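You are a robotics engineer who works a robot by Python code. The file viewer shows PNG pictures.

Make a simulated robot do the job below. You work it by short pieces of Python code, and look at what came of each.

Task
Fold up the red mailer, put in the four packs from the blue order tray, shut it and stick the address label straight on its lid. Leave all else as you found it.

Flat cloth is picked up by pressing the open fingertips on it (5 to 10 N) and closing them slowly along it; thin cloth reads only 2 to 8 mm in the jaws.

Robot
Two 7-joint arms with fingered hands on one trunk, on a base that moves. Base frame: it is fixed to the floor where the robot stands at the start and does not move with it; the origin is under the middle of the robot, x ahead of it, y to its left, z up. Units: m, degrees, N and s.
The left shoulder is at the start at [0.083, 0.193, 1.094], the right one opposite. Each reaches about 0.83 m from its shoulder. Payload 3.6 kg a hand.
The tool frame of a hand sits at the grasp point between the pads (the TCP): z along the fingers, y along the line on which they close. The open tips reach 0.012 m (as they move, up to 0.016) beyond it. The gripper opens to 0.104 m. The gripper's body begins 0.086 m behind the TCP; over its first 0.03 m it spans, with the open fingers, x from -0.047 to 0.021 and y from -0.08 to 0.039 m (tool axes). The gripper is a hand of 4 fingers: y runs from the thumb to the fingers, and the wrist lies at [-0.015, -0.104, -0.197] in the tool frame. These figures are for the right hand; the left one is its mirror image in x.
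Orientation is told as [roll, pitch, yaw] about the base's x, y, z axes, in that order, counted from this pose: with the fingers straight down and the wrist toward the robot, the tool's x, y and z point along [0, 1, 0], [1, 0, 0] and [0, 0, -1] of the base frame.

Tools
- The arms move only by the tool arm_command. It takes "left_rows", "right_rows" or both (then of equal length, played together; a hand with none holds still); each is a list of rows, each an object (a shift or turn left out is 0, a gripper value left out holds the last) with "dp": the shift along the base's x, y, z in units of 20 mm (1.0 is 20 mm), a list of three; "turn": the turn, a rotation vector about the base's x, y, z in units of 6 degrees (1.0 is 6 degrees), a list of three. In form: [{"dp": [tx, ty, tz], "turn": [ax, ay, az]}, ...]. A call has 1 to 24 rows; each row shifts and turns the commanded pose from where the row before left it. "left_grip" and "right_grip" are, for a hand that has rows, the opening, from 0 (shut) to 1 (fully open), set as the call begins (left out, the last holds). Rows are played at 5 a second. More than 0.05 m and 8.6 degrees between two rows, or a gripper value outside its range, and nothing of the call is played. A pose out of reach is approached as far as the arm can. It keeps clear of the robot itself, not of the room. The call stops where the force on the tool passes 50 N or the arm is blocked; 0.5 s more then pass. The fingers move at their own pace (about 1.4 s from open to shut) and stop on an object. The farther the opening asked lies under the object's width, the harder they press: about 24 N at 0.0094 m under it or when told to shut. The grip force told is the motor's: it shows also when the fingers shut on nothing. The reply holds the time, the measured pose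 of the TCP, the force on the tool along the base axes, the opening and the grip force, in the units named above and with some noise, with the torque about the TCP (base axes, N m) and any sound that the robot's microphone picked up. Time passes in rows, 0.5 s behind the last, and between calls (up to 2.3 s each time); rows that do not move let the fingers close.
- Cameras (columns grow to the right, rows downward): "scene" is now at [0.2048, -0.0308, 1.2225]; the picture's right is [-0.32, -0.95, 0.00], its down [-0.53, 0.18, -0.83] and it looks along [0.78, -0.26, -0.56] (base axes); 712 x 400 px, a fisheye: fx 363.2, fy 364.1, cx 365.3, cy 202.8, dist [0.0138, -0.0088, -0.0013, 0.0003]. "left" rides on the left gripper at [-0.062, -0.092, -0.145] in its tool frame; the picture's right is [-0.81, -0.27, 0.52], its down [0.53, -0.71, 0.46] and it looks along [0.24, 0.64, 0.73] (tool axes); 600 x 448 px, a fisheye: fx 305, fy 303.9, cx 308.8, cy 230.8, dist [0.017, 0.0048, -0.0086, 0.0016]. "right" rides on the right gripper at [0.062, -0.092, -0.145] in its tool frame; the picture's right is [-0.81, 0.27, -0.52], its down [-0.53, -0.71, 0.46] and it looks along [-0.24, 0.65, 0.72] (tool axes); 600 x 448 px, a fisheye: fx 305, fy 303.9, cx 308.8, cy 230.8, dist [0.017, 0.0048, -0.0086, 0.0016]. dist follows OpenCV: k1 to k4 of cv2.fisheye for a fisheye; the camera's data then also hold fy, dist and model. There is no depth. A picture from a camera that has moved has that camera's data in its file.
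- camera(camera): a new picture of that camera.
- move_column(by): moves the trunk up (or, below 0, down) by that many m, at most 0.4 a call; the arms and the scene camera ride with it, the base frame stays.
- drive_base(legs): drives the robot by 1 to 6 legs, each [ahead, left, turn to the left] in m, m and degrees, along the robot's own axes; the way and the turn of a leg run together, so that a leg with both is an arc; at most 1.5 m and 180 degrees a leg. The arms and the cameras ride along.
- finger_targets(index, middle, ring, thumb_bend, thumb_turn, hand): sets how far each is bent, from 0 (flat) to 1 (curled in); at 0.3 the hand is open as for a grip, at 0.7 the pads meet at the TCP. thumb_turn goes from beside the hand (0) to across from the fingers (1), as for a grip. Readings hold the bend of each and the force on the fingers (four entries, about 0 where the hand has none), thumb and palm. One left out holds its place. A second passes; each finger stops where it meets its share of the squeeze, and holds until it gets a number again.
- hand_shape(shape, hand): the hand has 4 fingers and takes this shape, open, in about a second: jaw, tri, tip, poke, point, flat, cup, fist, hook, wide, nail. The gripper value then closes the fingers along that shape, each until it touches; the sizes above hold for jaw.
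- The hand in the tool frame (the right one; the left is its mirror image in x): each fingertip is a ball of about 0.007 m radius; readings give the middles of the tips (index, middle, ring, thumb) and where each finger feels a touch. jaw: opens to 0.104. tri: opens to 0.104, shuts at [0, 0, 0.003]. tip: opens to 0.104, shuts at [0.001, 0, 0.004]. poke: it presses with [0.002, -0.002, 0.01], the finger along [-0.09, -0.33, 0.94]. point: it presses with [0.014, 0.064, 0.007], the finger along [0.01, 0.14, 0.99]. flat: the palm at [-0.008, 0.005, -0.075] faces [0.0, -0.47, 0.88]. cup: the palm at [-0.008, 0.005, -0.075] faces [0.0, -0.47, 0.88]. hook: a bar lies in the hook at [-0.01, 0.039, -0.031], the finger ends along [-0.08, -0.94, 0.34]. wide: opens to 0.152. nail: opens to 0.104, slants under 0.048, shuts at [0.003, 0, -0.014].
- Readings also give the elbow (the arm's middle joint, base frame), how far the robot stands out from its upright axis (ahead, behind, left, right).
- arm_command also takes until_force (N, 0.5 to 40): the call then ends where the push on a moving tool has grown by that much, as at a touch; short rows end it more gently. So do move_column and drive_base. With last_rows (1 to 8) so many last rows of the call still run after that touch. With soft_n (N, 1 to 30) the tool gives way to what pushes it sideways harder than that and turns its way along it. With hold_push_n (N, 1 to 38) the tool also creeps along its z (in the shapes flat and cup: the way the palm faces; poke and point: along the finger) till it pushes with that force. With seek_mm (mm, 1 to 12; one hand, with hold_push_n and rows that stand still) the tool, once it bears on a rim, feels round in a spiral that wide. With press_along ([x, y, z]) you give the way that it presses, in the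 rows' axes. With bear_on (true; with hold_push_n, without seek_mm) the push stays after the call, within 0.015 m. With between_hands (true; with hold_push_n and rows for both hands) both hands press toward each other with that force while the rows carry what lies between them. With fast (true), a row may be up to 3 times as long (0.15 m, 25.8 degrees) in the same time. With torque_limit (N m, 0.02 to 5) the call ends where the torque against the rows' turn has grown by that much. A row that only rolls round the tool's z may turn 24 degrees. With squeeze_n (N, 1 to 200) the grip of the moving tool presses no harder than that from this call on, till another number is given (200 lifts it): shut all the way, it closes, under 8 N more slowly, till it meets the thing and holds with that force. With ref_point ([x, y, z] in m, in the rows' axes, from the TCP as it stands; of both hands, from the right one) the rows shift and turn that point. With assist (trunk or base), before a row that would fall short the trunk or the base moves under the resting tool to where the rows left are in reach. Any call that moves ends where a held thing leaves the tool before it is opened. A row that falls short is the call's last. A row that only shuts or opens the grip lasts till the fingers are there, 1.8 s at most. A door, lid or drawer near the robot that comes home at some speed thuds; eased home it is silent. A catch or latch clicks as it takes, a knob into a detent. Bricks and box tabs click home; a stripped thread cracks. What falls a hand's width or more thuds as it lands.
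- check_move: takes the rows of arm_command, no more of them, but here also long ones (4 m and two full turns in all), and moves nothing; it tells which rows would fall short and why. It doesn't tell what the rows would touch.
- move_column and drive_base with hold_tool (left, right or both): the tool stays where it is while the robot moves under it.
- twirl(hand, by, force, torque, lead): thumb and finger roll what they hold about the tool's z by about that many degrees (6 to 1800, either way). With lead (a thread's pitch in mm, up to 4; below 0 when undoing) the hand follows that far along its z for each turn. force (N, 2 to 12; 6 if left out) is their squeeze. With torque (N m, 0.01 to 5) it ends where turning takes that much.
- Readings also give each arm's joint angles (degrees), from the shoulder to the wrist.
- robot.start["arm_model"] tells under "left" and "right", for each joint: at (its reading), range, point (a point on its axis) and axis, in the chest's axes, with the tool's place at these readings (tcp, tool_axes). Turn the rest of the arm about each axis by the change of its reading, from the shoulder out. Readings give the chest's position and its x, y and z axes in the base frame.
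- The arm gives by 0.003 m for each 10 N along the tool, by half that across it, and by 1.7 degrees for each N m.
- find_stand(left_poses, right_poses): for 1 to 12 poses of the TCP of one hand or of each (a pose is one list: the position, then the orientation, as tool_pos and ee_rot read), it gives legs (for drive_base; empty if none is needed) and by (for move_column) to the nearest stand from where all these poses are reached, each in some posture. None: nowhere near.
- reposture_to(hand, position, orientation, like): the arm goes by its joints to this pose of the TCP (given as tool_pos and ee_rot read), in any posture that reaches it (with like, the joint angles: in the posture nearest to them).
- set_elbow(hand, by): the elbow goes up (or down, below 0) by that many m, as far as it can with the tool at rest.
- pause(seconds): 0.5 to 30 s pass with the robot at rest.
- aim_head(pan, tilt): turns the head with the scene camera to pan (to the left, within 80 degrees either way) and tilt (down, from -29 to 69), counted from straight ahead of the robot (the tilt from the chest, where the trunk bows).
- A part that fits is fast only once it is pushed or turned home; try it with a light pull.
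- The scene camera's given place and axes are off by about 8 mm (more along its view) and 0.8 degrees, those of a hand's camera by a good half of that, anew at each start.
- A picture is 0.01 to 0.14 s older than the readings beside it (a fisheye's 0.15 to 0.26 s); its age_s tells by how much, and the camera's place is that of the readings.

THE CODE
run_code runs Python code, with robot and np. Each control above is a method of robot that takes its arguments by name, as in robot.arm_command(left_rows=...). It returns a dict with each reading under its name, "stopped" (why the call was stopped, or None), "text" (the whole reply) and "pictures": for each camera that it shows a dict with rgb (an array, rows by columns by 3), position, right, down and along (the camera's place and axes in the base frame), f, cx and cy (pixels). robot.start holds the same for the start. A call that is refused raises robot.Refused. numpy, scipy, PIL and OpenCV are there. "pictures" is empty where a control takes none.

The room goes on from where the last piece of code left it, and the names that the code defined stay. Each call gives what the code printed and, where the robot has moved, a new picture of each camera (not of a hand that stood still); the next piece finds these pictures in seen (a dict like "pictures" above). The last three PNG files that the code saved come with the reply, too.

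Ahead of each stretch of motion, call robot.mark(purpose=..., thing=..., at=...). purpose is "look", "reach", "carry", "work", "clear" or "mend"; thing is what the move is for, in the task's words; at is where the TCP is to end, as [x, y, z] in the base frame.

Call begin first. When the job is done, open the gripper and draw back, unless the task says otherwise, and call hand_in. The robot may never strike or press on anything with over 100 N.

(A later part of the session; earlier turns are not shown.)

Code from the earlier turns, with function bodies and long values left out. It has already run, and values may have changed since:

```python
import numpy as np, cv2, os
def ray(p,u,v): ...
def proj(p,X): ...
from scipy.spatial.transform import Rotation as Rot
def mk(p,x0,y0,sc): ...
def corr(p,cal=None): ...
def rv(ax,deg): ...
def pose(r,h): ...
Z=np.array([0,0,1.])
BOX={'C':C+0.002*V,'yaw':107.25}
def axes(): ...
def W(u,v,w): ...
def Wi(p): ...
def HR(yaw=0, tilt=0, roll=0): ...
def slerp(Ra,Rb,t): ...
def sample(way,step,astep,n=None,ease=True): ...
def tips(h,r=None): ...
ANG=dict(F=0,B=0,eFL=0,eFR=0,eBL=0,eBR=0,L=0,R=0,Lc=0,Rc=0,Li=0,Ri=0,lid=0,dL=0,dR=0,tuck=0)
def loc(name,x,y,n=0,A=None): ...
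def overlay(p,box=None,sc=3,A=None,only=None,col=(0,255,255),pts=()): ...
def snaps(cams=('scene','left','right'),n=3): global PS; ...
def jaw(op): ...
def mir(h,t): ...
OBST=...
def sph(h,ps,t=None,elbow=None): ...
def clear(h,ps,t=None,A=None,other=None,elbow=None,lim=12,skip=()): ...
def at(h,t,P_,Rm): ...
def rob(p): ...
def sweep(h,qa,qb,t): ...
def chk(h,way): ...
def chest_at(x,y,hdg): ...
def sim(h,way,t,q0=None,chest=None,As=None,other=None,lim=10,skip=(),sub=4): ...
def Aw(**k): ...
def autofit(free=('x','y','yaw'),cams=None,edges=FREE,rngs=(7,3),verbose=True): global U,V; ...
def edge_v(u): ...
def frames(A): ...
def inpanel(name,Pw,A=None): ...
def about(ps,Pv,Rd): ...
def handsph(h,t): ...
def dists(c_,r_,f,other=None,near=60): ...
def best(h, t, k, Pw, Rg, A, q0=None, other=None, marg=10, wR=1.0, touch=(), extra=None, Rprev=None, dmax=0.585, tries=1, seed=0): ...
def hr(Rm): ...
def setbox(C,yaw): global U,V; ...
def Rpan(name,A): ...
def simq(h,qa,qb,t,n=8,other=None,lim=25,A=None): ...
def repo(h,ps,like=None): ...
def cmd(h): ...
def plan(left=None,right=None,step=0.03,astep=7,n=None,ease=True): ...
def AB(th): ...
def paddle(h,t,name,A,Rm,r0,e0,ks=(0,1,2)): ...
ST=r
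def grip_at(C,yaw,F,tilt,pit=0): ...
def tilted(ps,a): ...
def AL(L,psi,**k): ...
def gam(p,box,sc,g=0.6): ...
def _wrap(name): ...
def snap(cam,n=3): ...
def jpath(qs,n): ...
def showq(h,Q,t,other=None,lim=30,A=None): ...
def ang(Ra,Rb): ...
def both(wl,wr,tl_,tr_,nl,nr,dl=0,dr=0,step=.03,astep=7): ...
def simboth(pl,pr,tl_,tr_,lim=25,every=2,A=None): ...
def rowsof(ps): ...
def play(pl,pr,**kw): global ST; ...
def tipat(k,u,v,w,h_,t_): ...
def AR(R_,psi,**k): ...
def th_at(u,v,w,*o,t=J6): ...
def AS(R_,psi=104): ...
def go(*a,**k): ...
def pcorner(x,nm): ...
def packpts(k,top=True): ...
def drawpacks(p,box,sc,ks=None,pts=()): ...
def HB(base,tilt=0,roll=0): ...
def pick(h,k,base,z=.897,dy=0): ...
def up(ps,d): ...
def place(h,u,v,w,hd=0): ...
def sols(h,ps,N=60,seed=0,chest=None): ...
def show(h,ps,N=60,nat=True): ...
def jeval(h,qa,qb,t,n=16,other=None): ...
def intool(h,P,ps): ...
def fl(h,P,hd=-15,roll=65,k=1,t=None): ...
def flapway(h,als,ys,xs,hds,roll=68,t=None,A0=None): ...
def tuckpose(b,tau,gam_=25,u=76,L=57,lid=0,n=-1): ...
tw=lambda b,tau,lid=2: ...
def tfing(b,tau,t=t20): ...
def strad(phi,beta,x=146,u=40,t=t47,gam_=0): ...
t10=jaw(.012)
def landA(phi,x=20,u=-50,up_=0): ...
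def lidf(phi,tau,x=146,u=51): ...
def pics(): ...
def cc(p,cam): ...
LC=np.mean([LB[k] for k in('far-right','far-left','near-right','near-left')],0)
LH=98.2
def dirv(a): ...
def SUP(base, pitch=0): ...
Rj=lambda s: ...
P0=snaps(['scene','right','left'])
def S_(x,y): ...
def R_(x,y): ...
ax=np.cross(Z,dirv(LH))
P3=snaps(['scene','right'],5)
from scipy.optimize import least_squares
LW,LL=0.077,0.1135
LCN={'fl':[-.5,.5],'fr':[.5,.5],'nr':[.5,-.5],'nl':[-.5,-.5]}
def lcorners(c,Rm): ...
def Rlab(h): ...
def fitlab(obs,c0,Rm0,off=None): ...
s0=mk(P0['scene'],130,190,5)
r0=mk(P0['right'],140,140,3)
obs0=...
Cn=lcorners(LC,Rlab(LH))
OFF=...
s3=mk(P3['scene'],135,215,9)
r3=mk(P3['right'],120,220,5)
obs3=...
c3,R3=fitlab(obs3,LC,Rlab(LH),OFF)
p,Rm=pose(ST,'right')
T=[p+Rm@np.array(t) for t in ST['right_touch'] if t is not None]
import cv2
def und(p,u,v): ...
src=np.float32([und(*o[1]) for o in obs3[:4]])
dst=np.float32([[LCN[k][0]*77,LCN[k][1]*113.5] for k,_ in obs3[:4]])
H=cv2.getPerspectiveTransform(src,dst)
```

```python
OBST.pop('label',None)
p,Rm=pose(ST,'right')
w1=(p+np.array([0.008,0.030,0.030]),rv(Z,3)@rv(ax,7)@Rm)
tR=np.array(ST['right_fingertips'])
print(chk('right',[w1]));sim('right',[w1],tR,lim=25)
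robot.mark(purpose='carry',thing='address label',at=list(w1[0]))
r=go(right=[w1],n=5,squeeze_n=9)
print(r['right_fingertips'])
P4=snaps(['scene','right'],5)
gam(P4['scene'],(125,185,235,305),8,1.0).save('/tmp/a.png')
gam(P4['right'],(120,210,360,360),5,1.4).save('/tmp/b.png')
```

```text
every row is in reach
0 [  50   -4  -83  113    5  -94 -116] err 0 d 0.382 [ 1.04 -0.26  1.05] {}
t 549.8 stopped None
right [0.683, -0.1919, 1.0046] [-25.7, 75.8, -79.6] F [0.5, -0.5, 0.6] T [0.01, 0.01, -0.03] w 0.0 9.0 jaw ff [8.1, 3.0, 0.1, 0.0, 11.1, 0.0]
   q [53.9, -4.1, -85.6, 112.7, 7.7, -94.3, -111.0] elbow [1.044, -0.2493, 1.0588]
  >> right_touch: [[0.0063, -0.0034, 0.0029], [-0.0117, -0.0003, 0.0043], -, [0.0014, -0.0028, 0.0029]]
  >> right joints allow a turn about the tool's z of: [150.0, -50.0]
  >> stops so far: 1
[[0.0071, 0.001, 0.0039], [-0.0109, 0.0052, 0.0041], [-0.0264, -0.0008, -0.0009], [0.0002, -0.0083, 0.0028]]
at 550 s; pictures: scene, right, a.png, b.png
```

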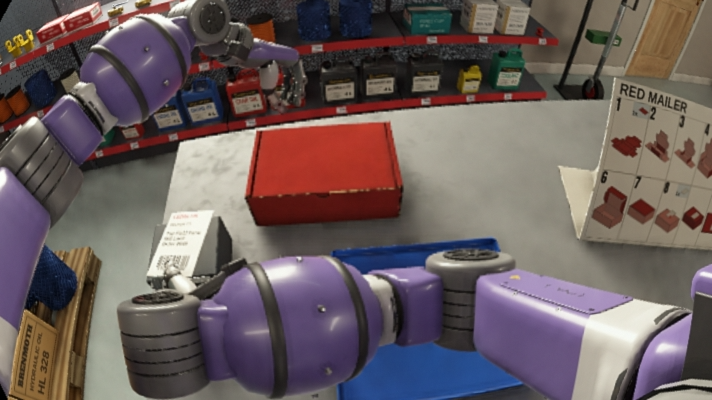

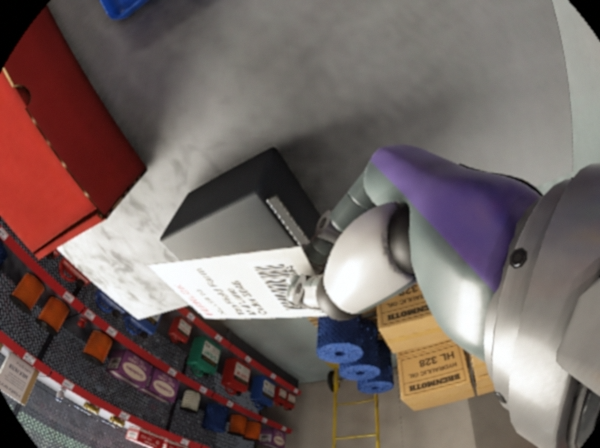

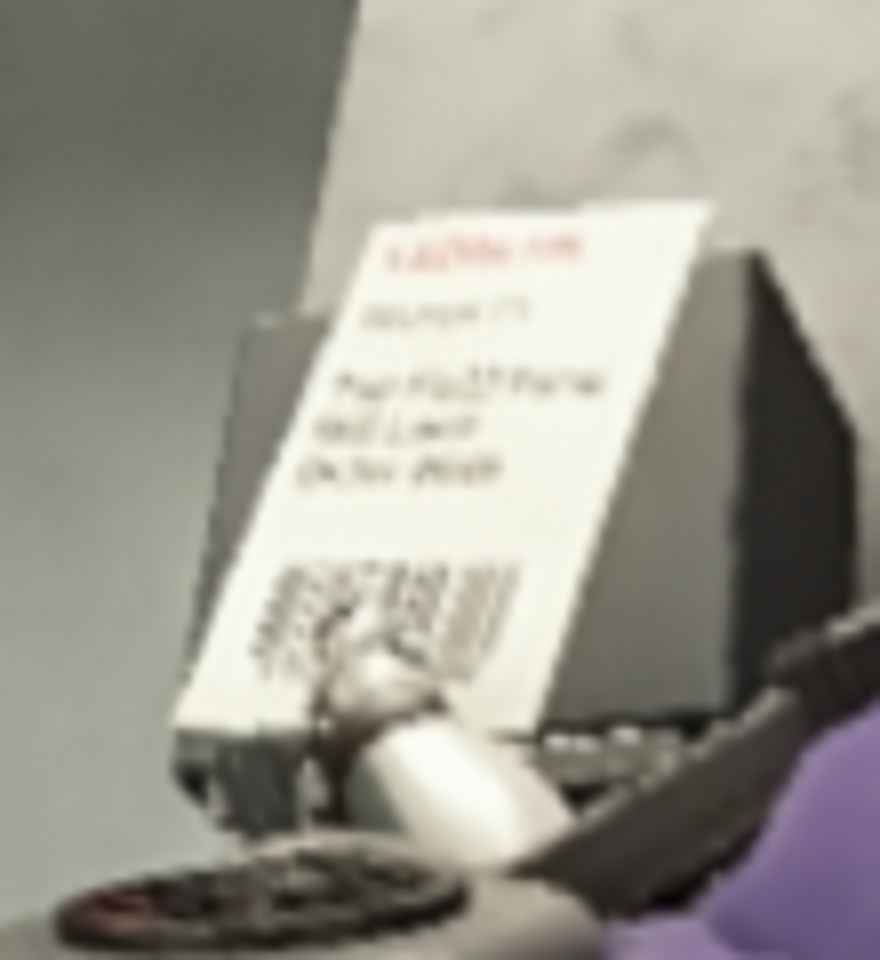

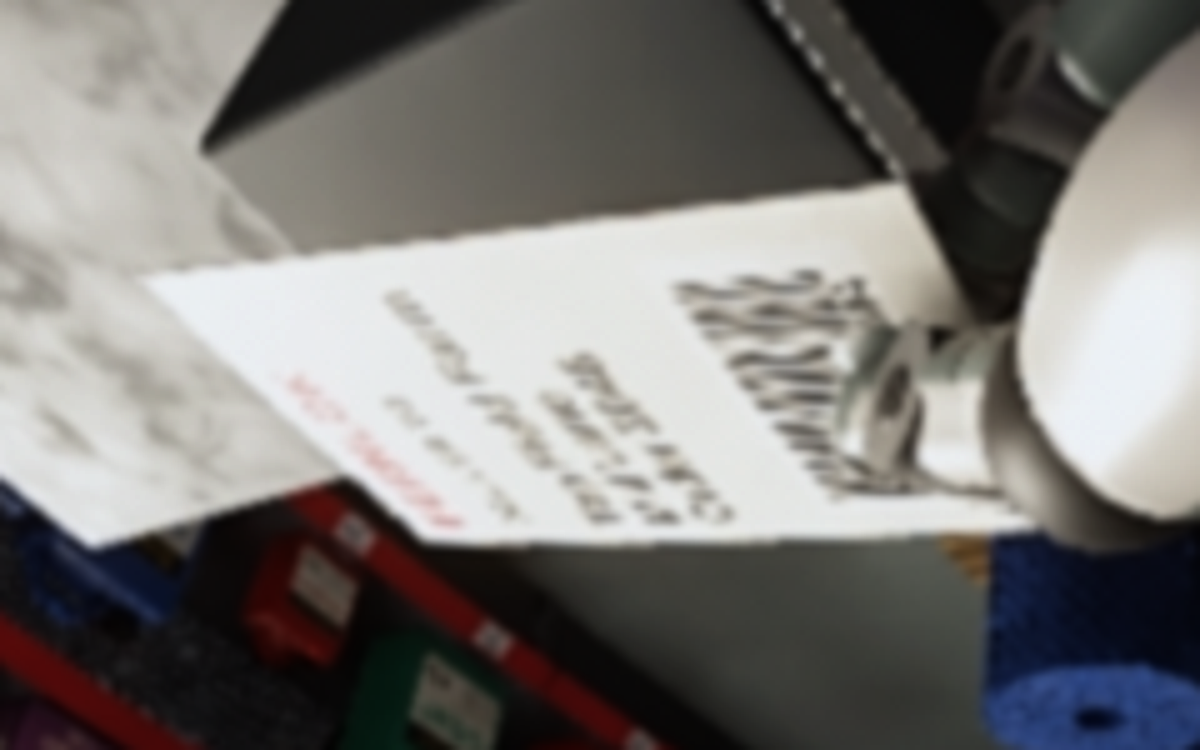

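```python
s4=mk(P4['scene'],125,185,8);r4=mk(P4['right'],120,210,5)
obs4=[('fl',s4(372,222)),('fr',s4(717,198)),('nr',s4(536,735)),('nl',s4(168,727)),('fl',r4(423,545)),('fr',r4(145,277)),('nr',r4(902,182))]
p,Rm=pose(ST,'right')
T4=[p+Rm@np.array(t) for t in ST['right_touch'] if t is not None]
T3=T
def fitlab2(obs,Ts,c0,Rm0,sig={'scene':.5,'right':3.,'left':1.5},off=OFF,show=True):
    def res(x):
        Rr=Rot.from_rotvec(x[3:]).as_matrix()@Rm0;c=c0+x[:3]
        Cn=lcorners(c,Rr);o=[]
        for k,(p,u,v) in obs:o+=list((proj(corr(p),Cn[k])+np.array(off.get(p['cam'],(0,0)))-(u,v))/sig[p['cam']])
        for t in Ts:o.append((t-c)@Rr[:,2]/.0015)
        return o
    s=least_squares(res,np.zeros(6));c=c0+s.x[:3];Rr=Rot.from_rotvec(s.x[3:]).as_matrix()@Rm0
    if show:
        print('c',c.round(4),'head %.1f pitchup %.1f rightup %.1f'%(np.degrees(np.arctan2(Rr[1,1],Rr[0,1])),np.degrees(np.arcsin(Rr[2,1])),np.degrees(np.arcsin(Rr[2,0]))),'res',np.round(s.fun,1))
        if len(Ts):print('  touches in label',((np.array(Ts)-c)@Rr*1e3).round(1).tolist())
    return c,Rr
fitlab2(obs3,T3,c3,R3)
c4,R4=fitlab2(obs4,T4,c3,R3)
fitlab2(obs4[:4],T4,c3,R3);fitlab2(obs4[:4],[],c3,R3)
cin,Rin=Rm.T@(c4-p),Rm.T@R4
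print(cin.round(4),Rin.round(3))
print(BOX,ANG)
```

```text
c [ 0.6721 -0.1734  0.9826] head 83.6 pitchup 11.6 rightup 3.2 res [-0.6  0.9  1.2  1.9 -0.3 -0.6  1.  -0.6  0.   2.8 -0.3  2.1 -1.4  1.9  0.1  0.3  0.6]
  touches in label [[8.7, -42.5, 0.1], [-6.5, -54.2, 0.4], [3.0, -47.0, 1.0]]
c [ 0.6787 -0.1425  1.0022] head 87.7 pitchup -4.6 rightup 5.3 res [ 0.9 -0.2 -0.7  1.1  0.   0.4  1.2 -0.7  1.4  2.1  0.   1.3 -0.4  0.8  0.1 -0.5  0.1]
  touches in label [[9.4, -42.6, 0.1], [-5.6, -53.1, -0.8], [5.6, -45.7, 0.1]]
c [ 0.6786 -0.1426  1.0025] head 87.8 pitchup -4.5 rightup 5.3 res [ 0.3 -0.3 -1.2  0.7 -0.   0.3  1.1 -0.6 -0.1 -0.7 -0.1]
  touches in label [[9.3, -42.4, -0.2], [-5.7, -52.9, -1.0], [5.5, -45.5, -0.1]]
c [ 0.6822 -0.1461  1.0084] head 88.1 pitchup -5.4 rightup 5.6 res [ 0.2 -0.1 -0.2  0.   0.1 -0.  -0.2  0.1]
[ 0.0252 -0.0098  0.0417] [[ 0.778  0.615 -0.129]
 [-0.037 -0.16  -0.986]
 [-0.628  0.772 -0.102]]
{'C': array([0.8694, 0.0535, 0.8822]), 'yaw': 93.3} {'F': 90, 'B': 90, 'eFL': 90, 'eFR': 90, 'eBL': 90, 'eBR': 90, 'L': 90, 'R': 90, 'Lc': 90, 'Rc': 90, 'Li': 91, 'Ri': 91, 'lid': 90, 'dL': 88, 'dR': 90, 'tuck': 89, 'pit': 0, 'rol': 0}
at 550 s; pictures: none, as the robot has not moved
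```

```python
print([j['range'] for j in robot.start['arm_model']['right']['joints']] if 'joints' in robot.start['arm_model']['right'] else robot.start['arm_model']['right'])
Uv,Vv=axes()
AL=Aw(lid=92.5)
print('lid outer at v:',[np.round(loc('lid',0,x,-2,AL),1) for x in (0,20,80,140,159)])
def labpose(th,far=(1.5,58,85),head=None,roll=0):
    h=BOX['yaw'] if head is None else head
    Rr=rv(np.cross(Z,dirv(h)),th)@rv(dirv(h),roll)@Rlab(h)
    c=W(*far)-Rr[:,1]*LL/2
    return c,Rr
def handfor(c,Rr):
    Rm=Rr@Rin.T;return (c-Rm@cin,Rm)
tR=np.array(ST['right_fingertips'])
for th in (10,14,18,22,26):
    ps=handfor(*labpose(th))
    print(th,'TCP box',Wi(ps[0]).round(),'hand pitch %.0f'%np.degrees(-np.arcsin(ps[1][2,2])),clear('right',ps,tR,A=AL,lim=25),clear('right',ps,jaw(0.02),A=AL,lim=25))
    print('   ',chk('right',[up(ps,.02),ps]))
print(jaw(0.02))
```

```text
{'at': [27.86, 120.96, 28.23, 103.69, 108.99, -68.13, 28.25], 'range': [[-66.0, 170.0], [-23.0, 147.0], [-147.0, 147.0], [2.0, 144.0], [-164.0, 164.0], [-115.0, 115.0], [-172.0, 172.0]], 'point': [[0.02, -0.1246, 0.0], [0.02, -0.1926, 0.0], [-0.0025, -0.2729, 0.0426], [-0.0378, -0.4531, 0.1643], [0.0175, -0.4352, 0.2416], [0.1407, -0.3492, 0.3671], [0.1924, -0.3492, 0.3483]], 'axis': [[0.0, -1.0, 0.0], [-0.8841, 0.0, -0.4674], [-0.2404, -0.8576, 0.4548], [-0.7713, 0.4532, 0.4469], [0.6295, 0.4393, 0.6409], [0.1619, -0.8809, 0.4448], [0.9397, 0.0001, -0.3419]], 'slides': [False, False, False, False, False, False, False], 'tcp': [0.3358, -0.3341, 0.2586], 'tool_axes': [[-0.0001, 1.0, 0.0], [0.8386, 0.0001, 0.5447], [0.5447, 0.0001, -0.8386]]}
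lid outer at v: [array([ 0. , 81.4, 85. ]), array([ 0. , 61.4, 84.1]), array([ 0. ,  1.5, 81.5]), array([  0. , -58.5,  78.9]), array([  0. , -77.4,  78.1])]
10 TCP box [  8. -47. 101.] hand pitch 14 {'f1-F': -8, 'f2-F': 5, 'palm-F': 13, 'f0-F': -9, 't2-lid': 22, 'f1-lid': -3, 'f2-lid': 6, 'palm-lid': 20, 'f0-lid': -9, 't3-lid': 21, 't1-lid': 12, 't0-lid': 11, 'f1-tuck': -3, 'f2-tuck': 7, 'palm-tuck': 20, 'f0-tuck': -4} {'t2-F': 9, 'f1-F': -8, 'f2-F': -3, 'palm-F': 13, 'f0-F': -6, 't1-F': 20, 't2-lid': 6, 'f1-lid': -8, 'f2-lid': 0, 'palm-lid': 20, 'f0-lid': -8, 't1-lid': 0, 't0-lid': -4, 't2-tuck': 10, 'f1-tuck': -7, 'f2-tuck': 0, 'palm-tuck': 20, 'f0-tuck': -9, 't1-tuck': 17, 't0-tuck': 24}
    every row is in reach
14 TCP box [  8. -45. 109.] hand pitch 17 {'f1-F': -1, 'f2-F': 10, 'palm-F': 20, 'f0-F': 0, 'f1-lid': 4, 'f2-lid': 14, 'f0-lid': 0, 't1-lid': 19, 't0-lid': 18, 'f1-tuck': 5, 'f2-tuck': 14, 'f0-tuck': 3} {'t2-F': 16, 'f1-F': -6, 'f2-F': 3, 'palm-F': 20, 'f0-F': -8, 't1-F': 23, 't2-lid': 14, 'f1-lid': -2, 'f2-lid': 7, 'f0-lid': -8, 't1-lid': 8, 't0-lid': 3, 't2-tuck': 19, 'f1-tuck': -1, 'f2-tuck': 8, 'f0-tuck': -8, 't1-tuck': 21}
    every row is in reach
18 TCP box [  8. -43. 116.] hand pitch 20 {'f1-F': 9, 'f2-F': 18, 'f0-F': 9, 'f1-lid': 12, 'f2-lid': 22, 'f0-lid': 9, 't0-lid': 24, 'f1-tuck': 14, 'f2-tuck': 23, 'f0-tuck': 12} {'t2-F': 24, 'f1-F': 2, 'f2-F': 12, 'f0-F': -6, 't2-lid': 23, 'f1-lid': 7, 'f2-lid': 16, 'f0-lid': -2, 't1-lid': 16, 't0-lid': 11, 'f1-tuck': 9, 'f2-tuck': 17, 'f0-tuck': -1}
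    every row is in reach
22 TCP box [  8. -41. 123.] hand pitch 23 {'f1-F': 18, 'f0-F': 18, 'f1-lid': 22, 'f0-lid': 18, 'f1-tuck': 24, 'f0-tuck': 21} {'f1-F': 11, 'f2-F': 21, 'f0-F': 4, 'f1-lid': 16, 'f2-lid': 24, 'f0-lid': 7, 't1-lid': 24, 't0-lid': 18, 'f1-tuck': 17, 'f0-tuck': 9}
    every row is in reach
26 TCP box [  8. -38. 130.] hand pitch 25 {} {'f1-F': 21, 'f0-F': 13, 'f0-lid': 16, 't0-lid': 25, 'f0-tuck': 18}
    every row is in reach
[[ 0.006   0.0175  0.003 ]
 [-0.011   0.0175  0.004 ]
 [-0.028   0.0175  0.    ]
 [ 0.     -0.0175  0.002 ]]
at 550 s; pictures: scene
```

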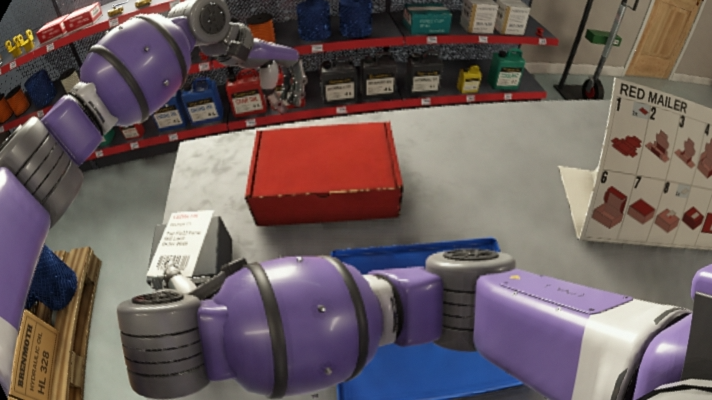

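```python
TH=21
place=handfor(*labpose(TH))
hover=up(place,0.013)
p,Rm=pose(ST,'right')
mid=(p+(hover[0]-p)*0.5+np.array([0.012,-0.012,0.016]),slerp(Rm,hover[1],0.5))
way=[mid,hover]
oth=sph('left',pose(ST,'left'),None,ST['left_elbow'])
print(chk('right',way))
pts=sample([pose(ST,'right')]+way,.03,7,12)
sim('right',pts,tR,As=[AL]*len(pts),other=oth,lim=30)
for ps in pts:
    Cn=lcorners(ps[0]+ps[1]@cin,ps[1]@Rin);print({k:Wi(v).round().astype(int).tolist() for k,v in Cn.items()})
print(Wi(tips('left')).round())
PL=snap('left');print(proj(corr(PL),np.array(list(lcorners(hover[0]+hover[1]@cin,hover[1]@Rin).values()))).round())
```

```text
every row is in reach
0 [  54   -2  -84  115    9  -94 -112] err 0 d 0.373 [ 1.06 -0.24  1.06] {'f0-disp': 29}
1 [  55    3  -81  118   13  -92 -113] err 0 d 0.360 [ 1.08 -0.24  1.06] {'f0-disp': 28}
2 [  56    7  -78  121   17  -91 -115] err 0 d 0.349 [ 1.1  -0.23  1.07] {}
3 [  56   12  -75  122   22  -89 -117] err 0 d 0.341 [ 1.13 -0.22  1.07] {}
4 [  57   16  -71  124   27  -87 -120] err 0 d 0.335 [ 1.15 -0.22  1.08] {}
5 [  58   20  -68  124   32  -84 -122] err 0 d 0.333 [ 1.17 -0.22  1.08] {}
6 [  58   24  -65  123   37  -81 -126] err 0 d 0.341 [ 1.19 -0.22  1.09] {}
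7 [  59   27  -63  120   43  -78 -130] err 0 d 0.351 [ 1.21 -0.22  1.1 ] {}
8 [  59   29  -61  117   48  -75 -135] err 0 d 0.365 [ 1.22 -0.22  1.11] {}
9 [  60   31  -59  113   54  -72 -140] err 0 d 0.380 [ 1.23 -0.22  1.11] {}
10 [  61   33  -57  109   59  -71 -145] err 0 d 0.398 [ 1.24 -0.22  1.12] {'f0-F': 27, 'f0-lid': 30}
11 [  62   33  -56  106   62  -70 -148] err 0 d 0.407 [ 1.24 -0.22  1.12] {'f1-F': 29, 'f0-F': 28, 'f0-lid': 29}
{'fl': [-224, -118, 113], 'fr': [-148, -124, 119], 'nr': [-159, -237, 130], 'nl': [-235, -230, 123]}
{'fl': [-204, -103, 114], 'fr': [-128, -109, 120], 'nr': [-138, -221, 134], 'nl': [-214, -215, 128]}
{'fl': [-184, -88, 116], 'fr': [-108, -94, 121], 'nr': [-117, -206, 138], 'nl': [-193, -200, 132]}
{'fl': [-164, -74, 117], 'fr': [-88, -79, 122], 'nr': [-95, -190, 142], 'nl': [-172, -186, 137]}
{'fl': [-144, -60, 119], 'fr': [-68, -64, 123], 'nr': [-74, -175, 146], 'nl': [-151, -171, 141]}
{'fl': [-124, -45, 120], 'fr': [-48, -49, 124], 'nr': [-53, -159, 149], 'nl': [-130, -156, 146]}
{'fl': [-108, -26, 116], 'fr': [-32, -29, 119], 'nr': [-36, -139, 148], 'nl': [-113, -136, 144]}
{'fl': [-93, -8, 112], 'fr': [-16, -10, 115], 'nr': [-19, -119, 146], 'nl': [-96, -117, 143]}
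{'fl': [-77, 11, 108], 'fr': [0, 10, 110], 'nr': [-2, -98, 144], 'nl': [-79, -97, 142]}
{'fl': [-61, 30, 104], 'fr': [16, 29, 105], 'nr': [15, -78, 142], 'nl': [-62, -77, 141]}
{'fl': [-45, 49, 100], 'fr': [32, 48, 100], 'nr': [32, -58, 140], 'nl': [-45, -58, 139]}
{'fl': [-37, 58, 98], 'fr': [40, 58, 98], 'nr': [40, -48, 139], 'nl': [-37, -48, 139]}
[[-40.  68. 144.]
 [-51.  81. 143.]
 [-65.  92. 145.]
 [-63.  53. 144.]]
[[350. 295.]
 [388. 209.]
 [530. 203.]
 [503. 329.]]
at 550 s; pictures: scene
```

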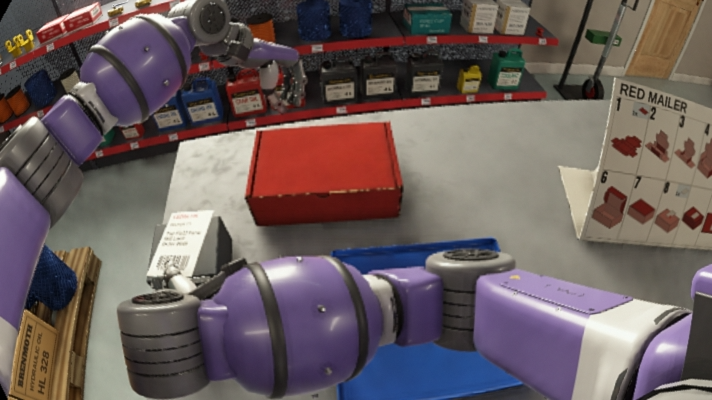

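```python
hover=up(place,0.020)
mid=(p+(hover[0]-p)*0.5+np.array([0.012,-0.012,0.016]),slerp(Rm,hover[1],0.5))
robot.mark(purpose='carry',thing='address label',at=list(hover[0]))
r=go(right=[mid,hover],n=14)
print(r['right_fingertips'])
P5=snaps(['scene','right','left'],5)
gam(P5['scene'],(240,110,415,260),6,1.0).save('/tmp/a.png')
gam(P5['left'],(270,130,600,448),3,1.0).save('/tmp/b.png')
gam(P5['right'],(120,210,360,360),5,1.4).save('/tmp/c.png')
```

```text
t 553.0 stopped None
right [0.8766, 0.0129, 1.0233] [-42.9, 59.5, -90.7] F [0.2, 0.8, -0.2] T [-0.02, -0.01, 0.0] w 0.0 9.3 jaw ff [7.2, 2.6, 0.2, 0.1, 9.6, 0.0]
   q [66.0, 35.0, -60.9, 106.2, 64.4, -67.6, -146.2] elbow [1.2506, -0.2083, 1.1409]
  >> right_touch: [[0.0056, -0.0018, 0.0042], [-0.011, -0.0008, 0.0022], -, [0.0008, -0.0023, 0.0029]]
  >> right joints allow a turn about the tool's z of: [210.0, -150.0]
  >> stops so far: 1
[[0.0049, 0.0018, 0.0039], [-0.0109, 0.0052, 0.0041], [-0.0267, 0.0, -0.0011], [0.0002, -0.0083, 0.0028]]
at 553 s; pictures: scene, right, a.png, b.png, c.png
```

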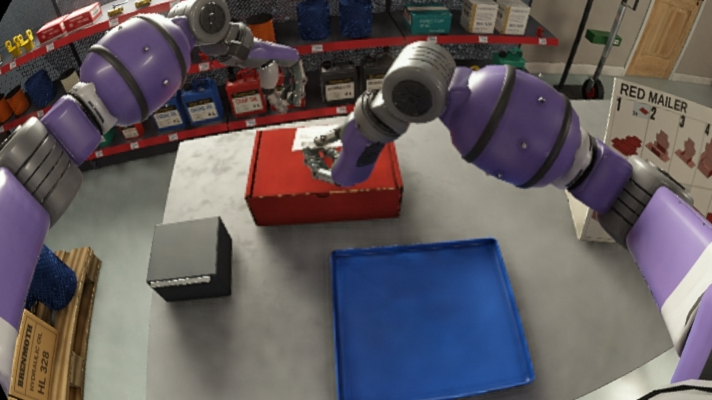

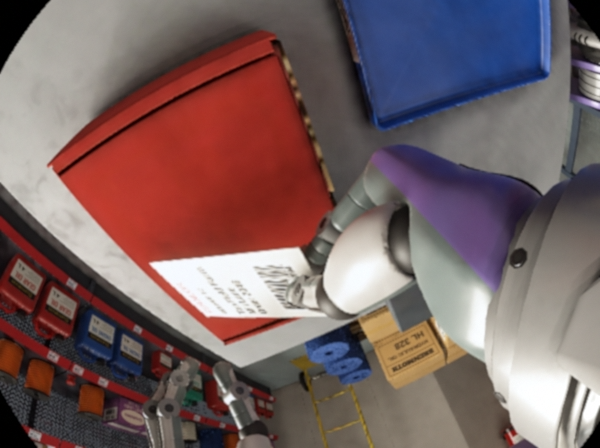

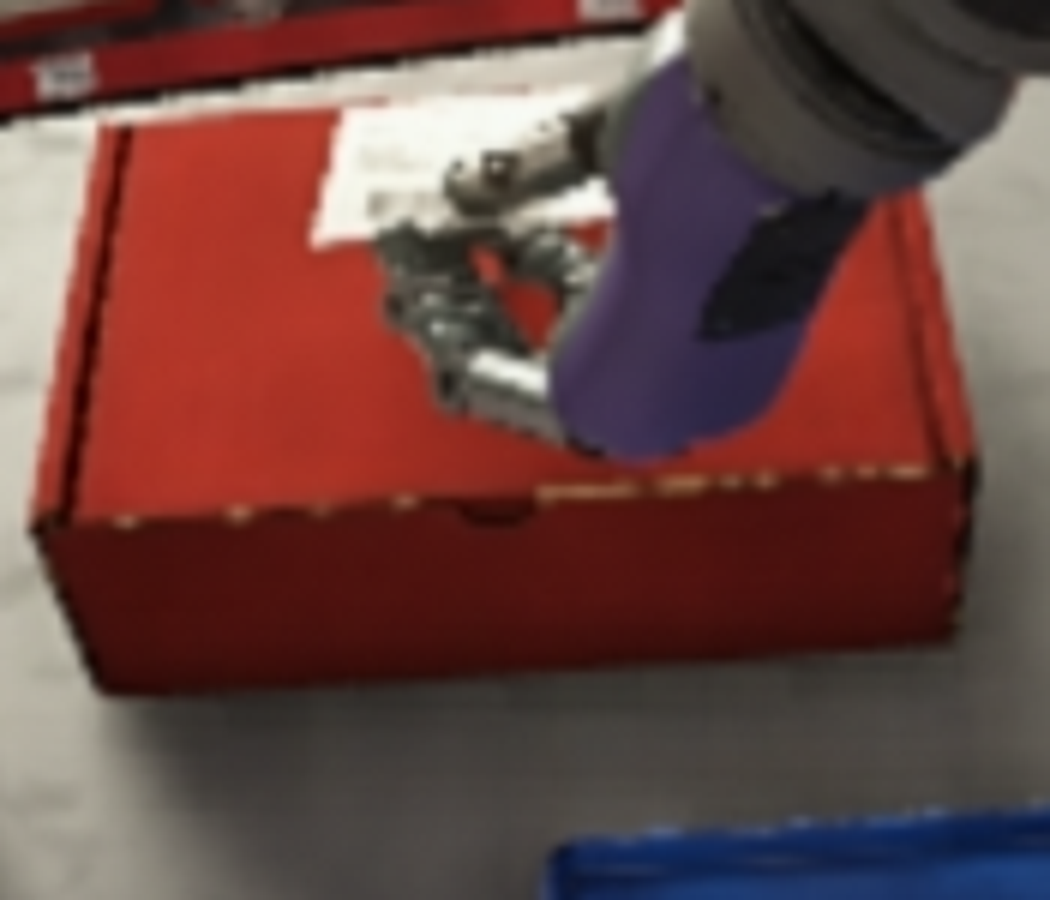

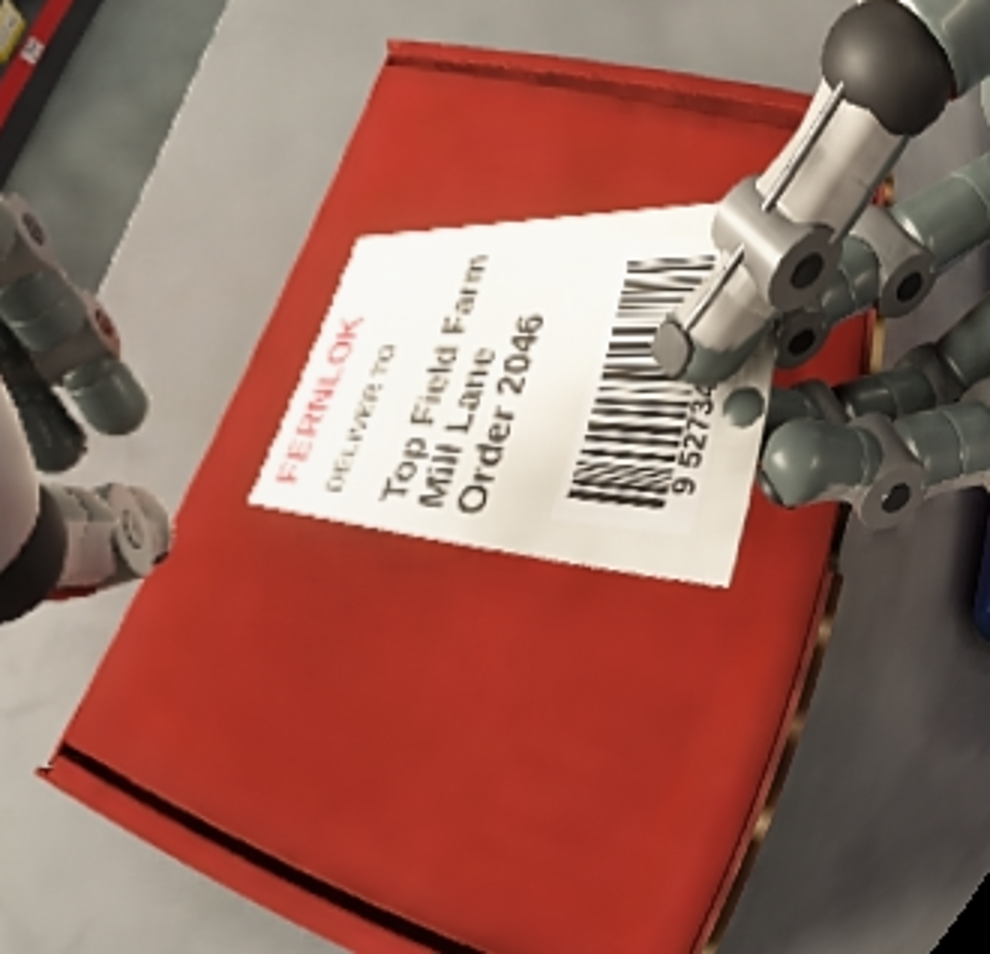

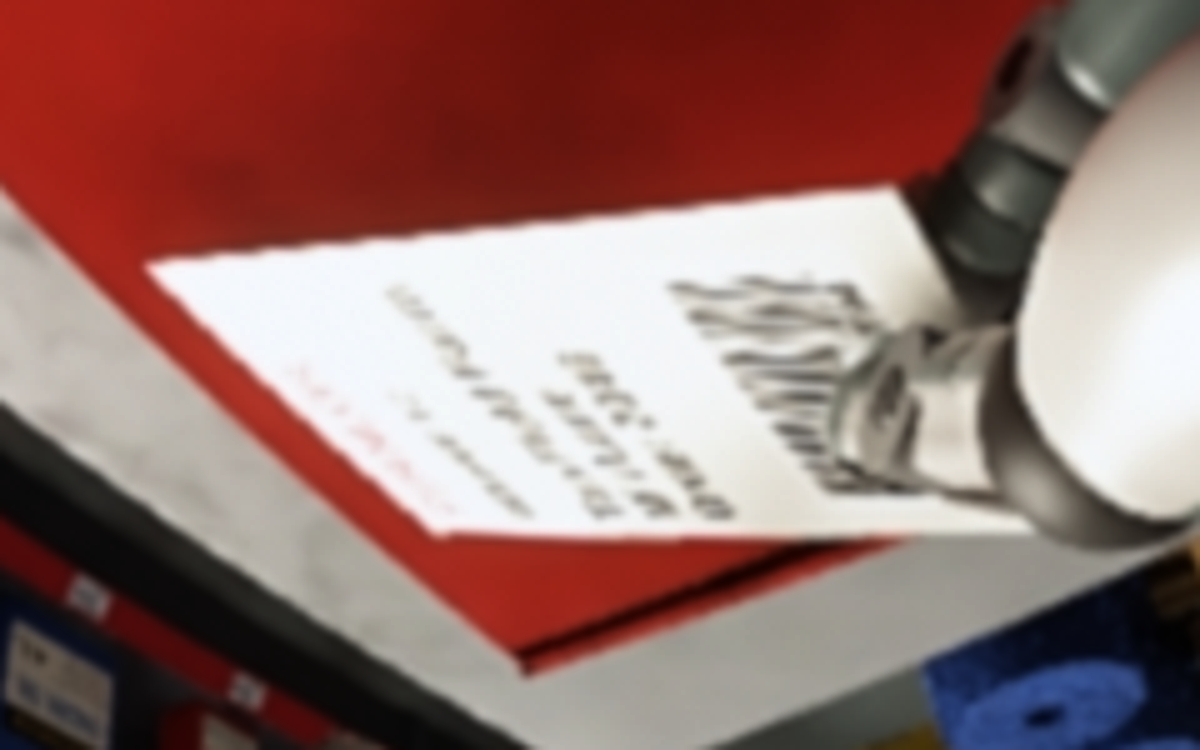

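```python
s5=mk(P5['scene'],240,110,6);l5=mk(P5['left'],270,130,3);r5=mk(P5['right'],120,210,5)
obs5=[('fl',l5(248,502)),('fr',l5(357,238)),('nl',l5(729,588)),('fl',s5(343,108)),('nl',s5(311,246)),('fl',r5(435,535)),('fr',r5(143,263)),('nr',r5(893,186))]
p,Rm=pose(ST,'right')
T5=[p+Rm@np.array(t) for t in ST['right_touch'] if t is not None]
c5,R5=fitlab2(obs5,T5,p+Rm@cin,Rm@Rin)
print({k:Wi(v).round(1).tolist() for k,v in lcorners(c5,R5).items()})
c5b,R5b=fitlab2(obs5[:3],T5,p+Rm@cin,Rm@Rin)
print({k:Wi(v).round(1).tolist() for k,v in lcorners(c5b,R5b).items()})
overlay(P5['left'],(250,120,600,448),3,AL,only=('lid','F','Lc','Rc'),pts=list(lcorners(c5,R5).values())).save('/tmp/a.png')
overlay(P5['right'],(30,10,380,360),3,AL,only=('lid','F','Lc','Rc'),pts=list(lcorners(c5,R5).values())).save('/tmp/b.png')
overlay(P5['scene'],(240,110,415,240),6,AL,only=('lid','F','Lc','Rc'),pts=list(lcorners(c5,R5).values())).save('/tmp/c.png')
```

```text
c [0.8686 0.0551 1.0067] head 94.7 pitchup -22.8 rightup -0.8 res [-0.4  1.4  0.6  0.7 -0.7  1.9  2.5 -0.2  3.  -0.9  1.7  2.5  1.2  1.9  0.7  1.1 -0.2  0.4  0.5]
  touches in label [[6.4, -38.9, -0.3], [-5.4, -50.7, 0.6], [3.5, -42.8, 0.8]]
{'fl': [-40.5, 53.2, 103.0], 'fr': [36.5, 54.7, 102.0], 'nr': [39.0, -50.0, 145.9], 'nl': [-38.0, -51.4, 147.0]}
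c [0.8698 0.0555 1.0071] head 95.0 pitchup -22.6 rightup -0.6 res [-0.2  0.4  0.3 -0.3 -0.1 -0.1 -0.5  0.2  0.3]
  touches in label [[5.0, -39.0, -0.7], [-6.9, -50.8, 0.4], [2.0, -42.9, 0.5]]
{'fl': [-39.6, 53.4, 103.5], 'fr': [37.4, 55.3, 102.6], 'nr': [40.5, -49.5, 146.2], 'nl': [-36.4, -51.4, 147.1]}
at 553 s; pictures: a.png, b.png, c.png
```

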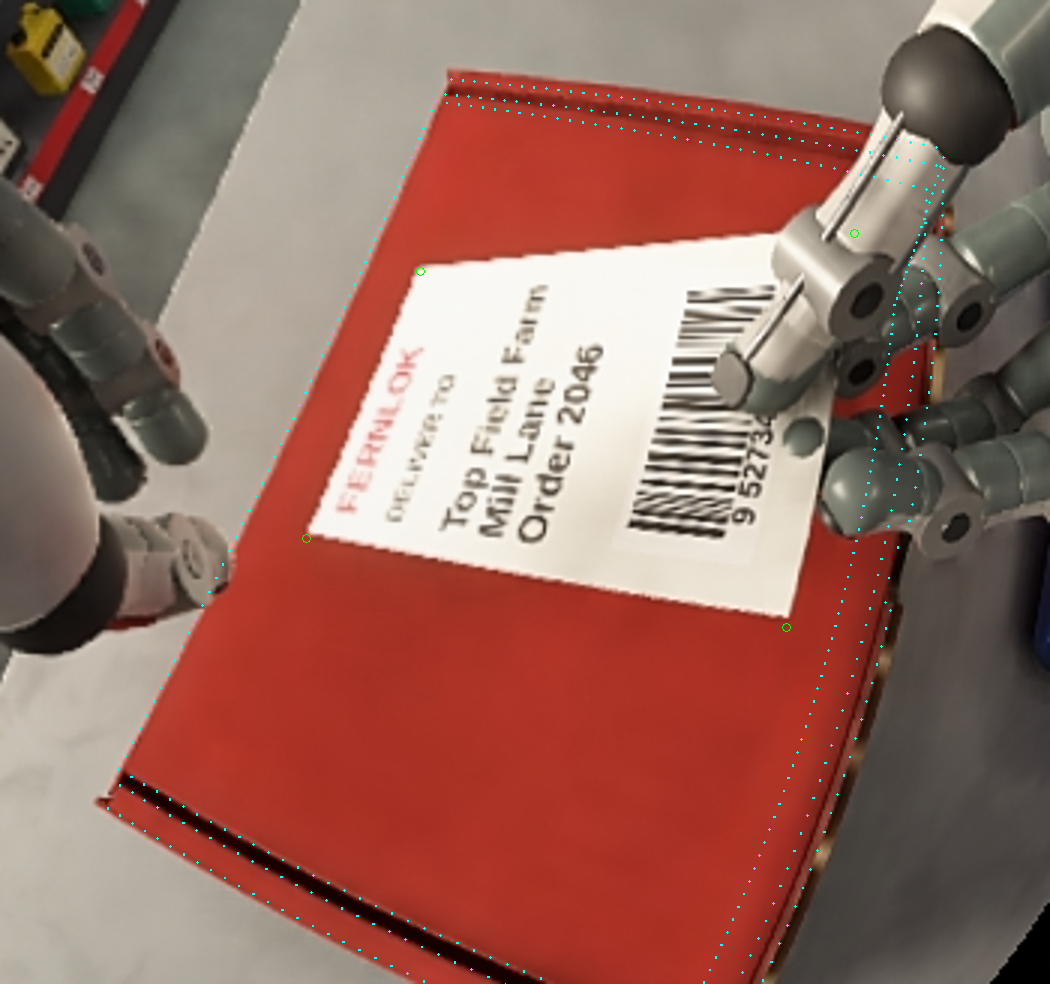

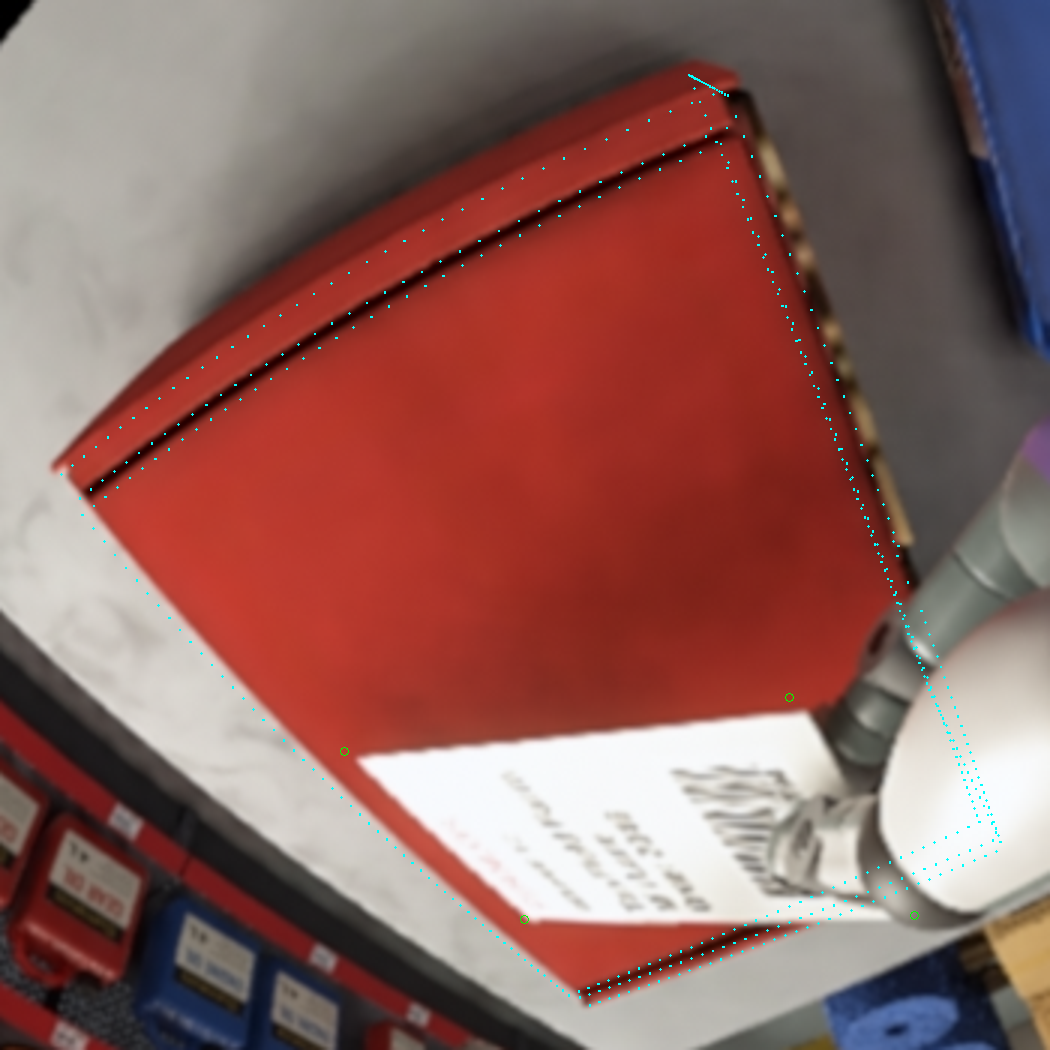

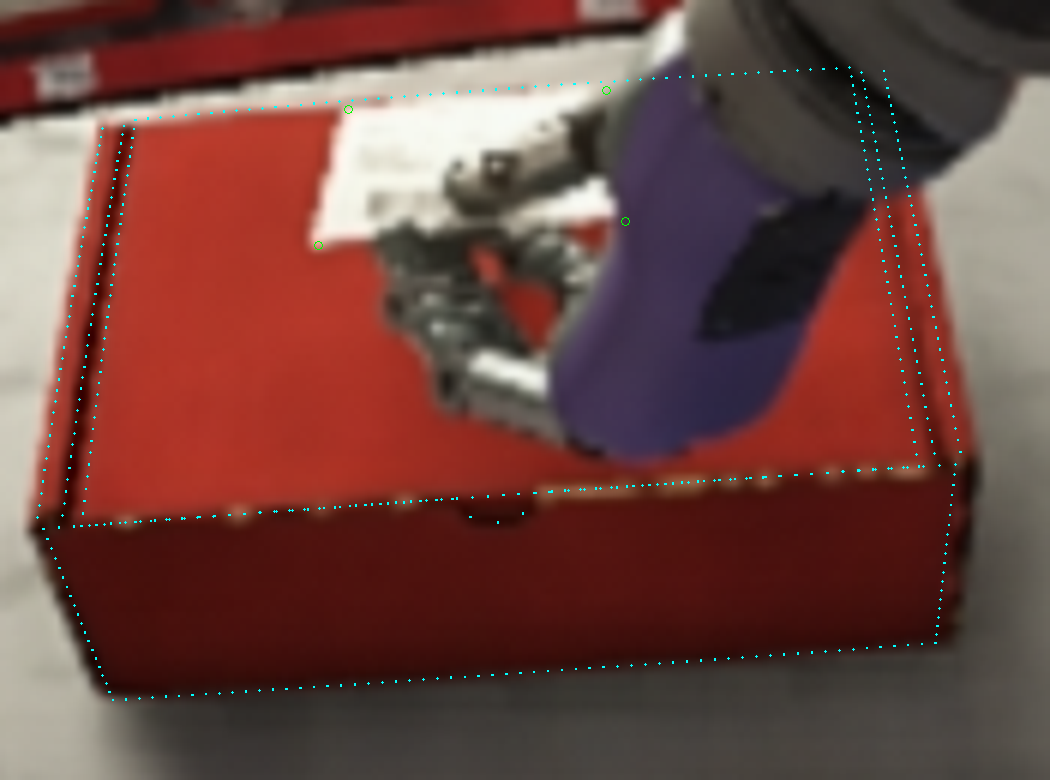

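```python
p,Rm=pose(ST,'right')
cm=(c5+c5b)/2;Rmm=slerp(R5,R5b,.5)
cin,Rin=Rm.T@(cm-p),Rm.T@Rmm
tR=np.array(ST['right_fingertips'])
cP,RP=labpose(21.5,far=(1,57,83.0))
place=handfor(cP,RP)
print(Wi(place[0]).round(1),clear('right',place,tR,A=AL,lim=25),clear('right',place,jaw(0.012),A=AL,lim=25))
tL=mir('left',ST['left_fingertips']);print(tL,t10)
pin=cP+RP[:,1]*(LL/2-0.017)+RP[:,2]*0.007
for yaw,tilt,roll in ((-42,0,-6),(-42,8,-6),(-42,8,0),(-50,8,-6)):
    ps=at('left',tL[3],pin,HR(yaw,tilt,roll))
    tp=ps[0]+mir('left',tL)@ps[1].T
    print((yaw,tilt,roll),Wi(tp).round(1).tolist(),chk('left',[up(ps,.01),ps]))
    sim('left',[up(ps,.01),ps],tL,As=[AL]*2,other=sph('right',place,tR,ST['right_elbow']),lim=40,skip=('lid','B','dL','dR','eBL','eBR'))
```

```text
[  4.8 -39.  119.4] {'f1-F': 14, 'f2-F': 21, 'f0-F': 14, 'f1-lid': 17, 'f2-lid': 24, 'f0-lid': 13, 'f1-tuck': 19, 'f0-tuck': 17} {'f1-F': 8, 'f2-F': 16, 'f0-F': 3, 'f1-lid': 12, 'f2-lid': 20, 'f0-lid': 4, 't1-lid': 23, 't0-lid': 18, 'f1-tuck': 13, 'f2-tuck': 21, 'f0-tuck': 6}
[[ 0.0058  0.0124  0.0044]
 [-0.0104  0.0146  0.0043]
 [-0.0284  0.0131  0.0003]
 [-0.0004 -0.0141  0.004 ]] [[ 0.006   0.0135  0.003 ]
 [-0.011   0.0135  0.004 ]
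 [-0.028   0.0135  0.    ]
 [ 0.     -0.0135  0.002 ]]
(-42, 0, -6) [[23.3, 59.3, 96.0], [12.8, 71.7, 94.4], [-1.8, 82.9, 96.5], [1.0, 43.7, 95.7]] every row is in reach
0 [ 84  16 -74  60  78 -53  -4] err 0 d 0.549 [ 0.64 -0.2   1.2 ] {}
1 [ 83  16 -74  59  78 -52  -5] err 0 d 0.551 [ 0.64 -0.2   1.19] {}
(-42, 8, -6) [[22.9, 59.4, 99.7], [12.4, 71.8, 98.4], [-2.6, 82.5, 100.2], [1.0, 43.7, 95.7]] every row is in reach
0 [ 80  22 -72  69  74 -45  -2] err 0 d 0.529 [ 0.61 -0.22  1.18] {}
1 [ 79  21 -73  68  74 -44  -2] err 0 d 0.531 [ 0.62 -0.22  1.18] {}
(-42, 8, 0) [[23.2, 59.1, 99.0], [12.6, 71.6, 99.4], [-2.1, 82.1, 103.2], [1.0, 43.7, 95.7]] every row is in reach
0 [ 81  22 -75  73  66 -45   5] err 0 d 0.518 [ 0.61 -0.22  1.19] {}
1 [ 80  22 -76  72  66 -44   4] err 0 d 0.520 [ 0.61 -0.22  1.18] {}
(-50, 8, -6) [[24.9, 56.2, 99.7], [16.2, 70.0, 98.4], [2.8, 82.7, 100.2], [1.0, 43.7, 95.7]] every row is in reach
0 [ 80  20 -70  63  84 -48 -18] err 0 d 0.543 [ 0.62 -0.21  1.18] {}
1 [ 79  19 -70  62  84 -48 -19] err 0 d 0.545 [ 0.63 -0.22  1.18] {}
at 553 s; pictures: scene
```

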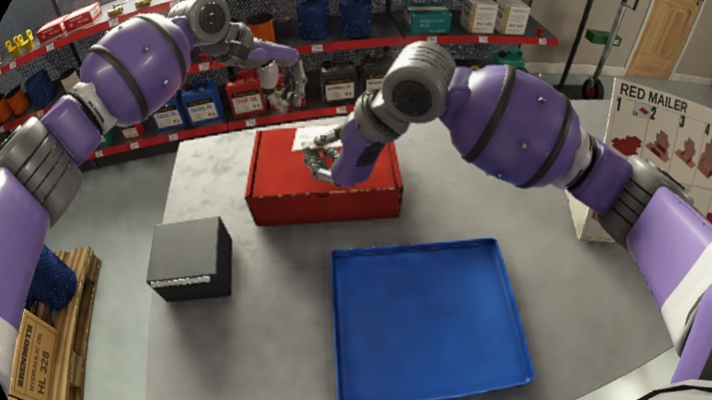

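```python
pinP=at('left',tL[3],pin,HR(-42,8,-6))
robot.mark(purpose='carry',thing='address label',at=list(place[0]))
pl,pr=both([up(pinP,0.011)],[place],0,0,7,6,0,0)
r=play(pl,pr)
print(r['right_fingertips'])
P6=snaps(['scene','right','left'],5)
gam(P6['scene'],(240,110,415,240),6,1.0).save('/tmp/a.png')
gam(P6['left'],(250,120,600,448),3,1.0).save('/tmp/b.png')
gam(P6['right'],(120,210,360,360),5,1.2).save('/tmp/c.png')
```

```text
t 555.3 stopped None
left [0.877, 0.1088, 0.9957] [-6.2, -7.7, 51.9] F [0.3, 0.3, 0.1] T [0.0, 0.01, 0.0] w 0.0136 0.1 jaw ff [0.1, 0.0, 0.0, 0.1, 0.0, 0.1]
   q [79.8, 21.3, -71.3, 68.2, 74.4, -46.3, -2.4] elbow [0.6158, -0.2184, 1.1832]
right [0.8782, 0.015, 1.0012] [-41.3, 60.5, -90.7] F [0.3, 0.1, -0.1] T [0.06, 0.03, 0.01] w 0.0 9.0 jaw ff [7.8, 2.5, 0.1, 0.0, 10.4, 0.1]
   q [64.0, 34.6, -62.3, 105.5, 60.2, -65.6, -145.1] elbow [1.2465, -0.2126, 1.1311]
  >> right_touch: [[0.0064, -0.0032, 0.0029], [-0.012, -0.0008, 0.0034], -, [0.0018, -0.0029, 0.0028]]
  >> left joints allow a turn about the tool's z of: [40.0, -120.0]
  >> right joints allow a turn about the tool's z of: [190.0, -150.0]
  >> stops so far: 1
[[0.006, 0.0011, 0.0032], [-0.011, 0.0047, 0.0036], [-0.0267, 0.0, -0.0011], [0.0015, -0.0083, 0.0034]]
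at 555 s; pictures: scene, right, left, a.png, b.png, c.png
```

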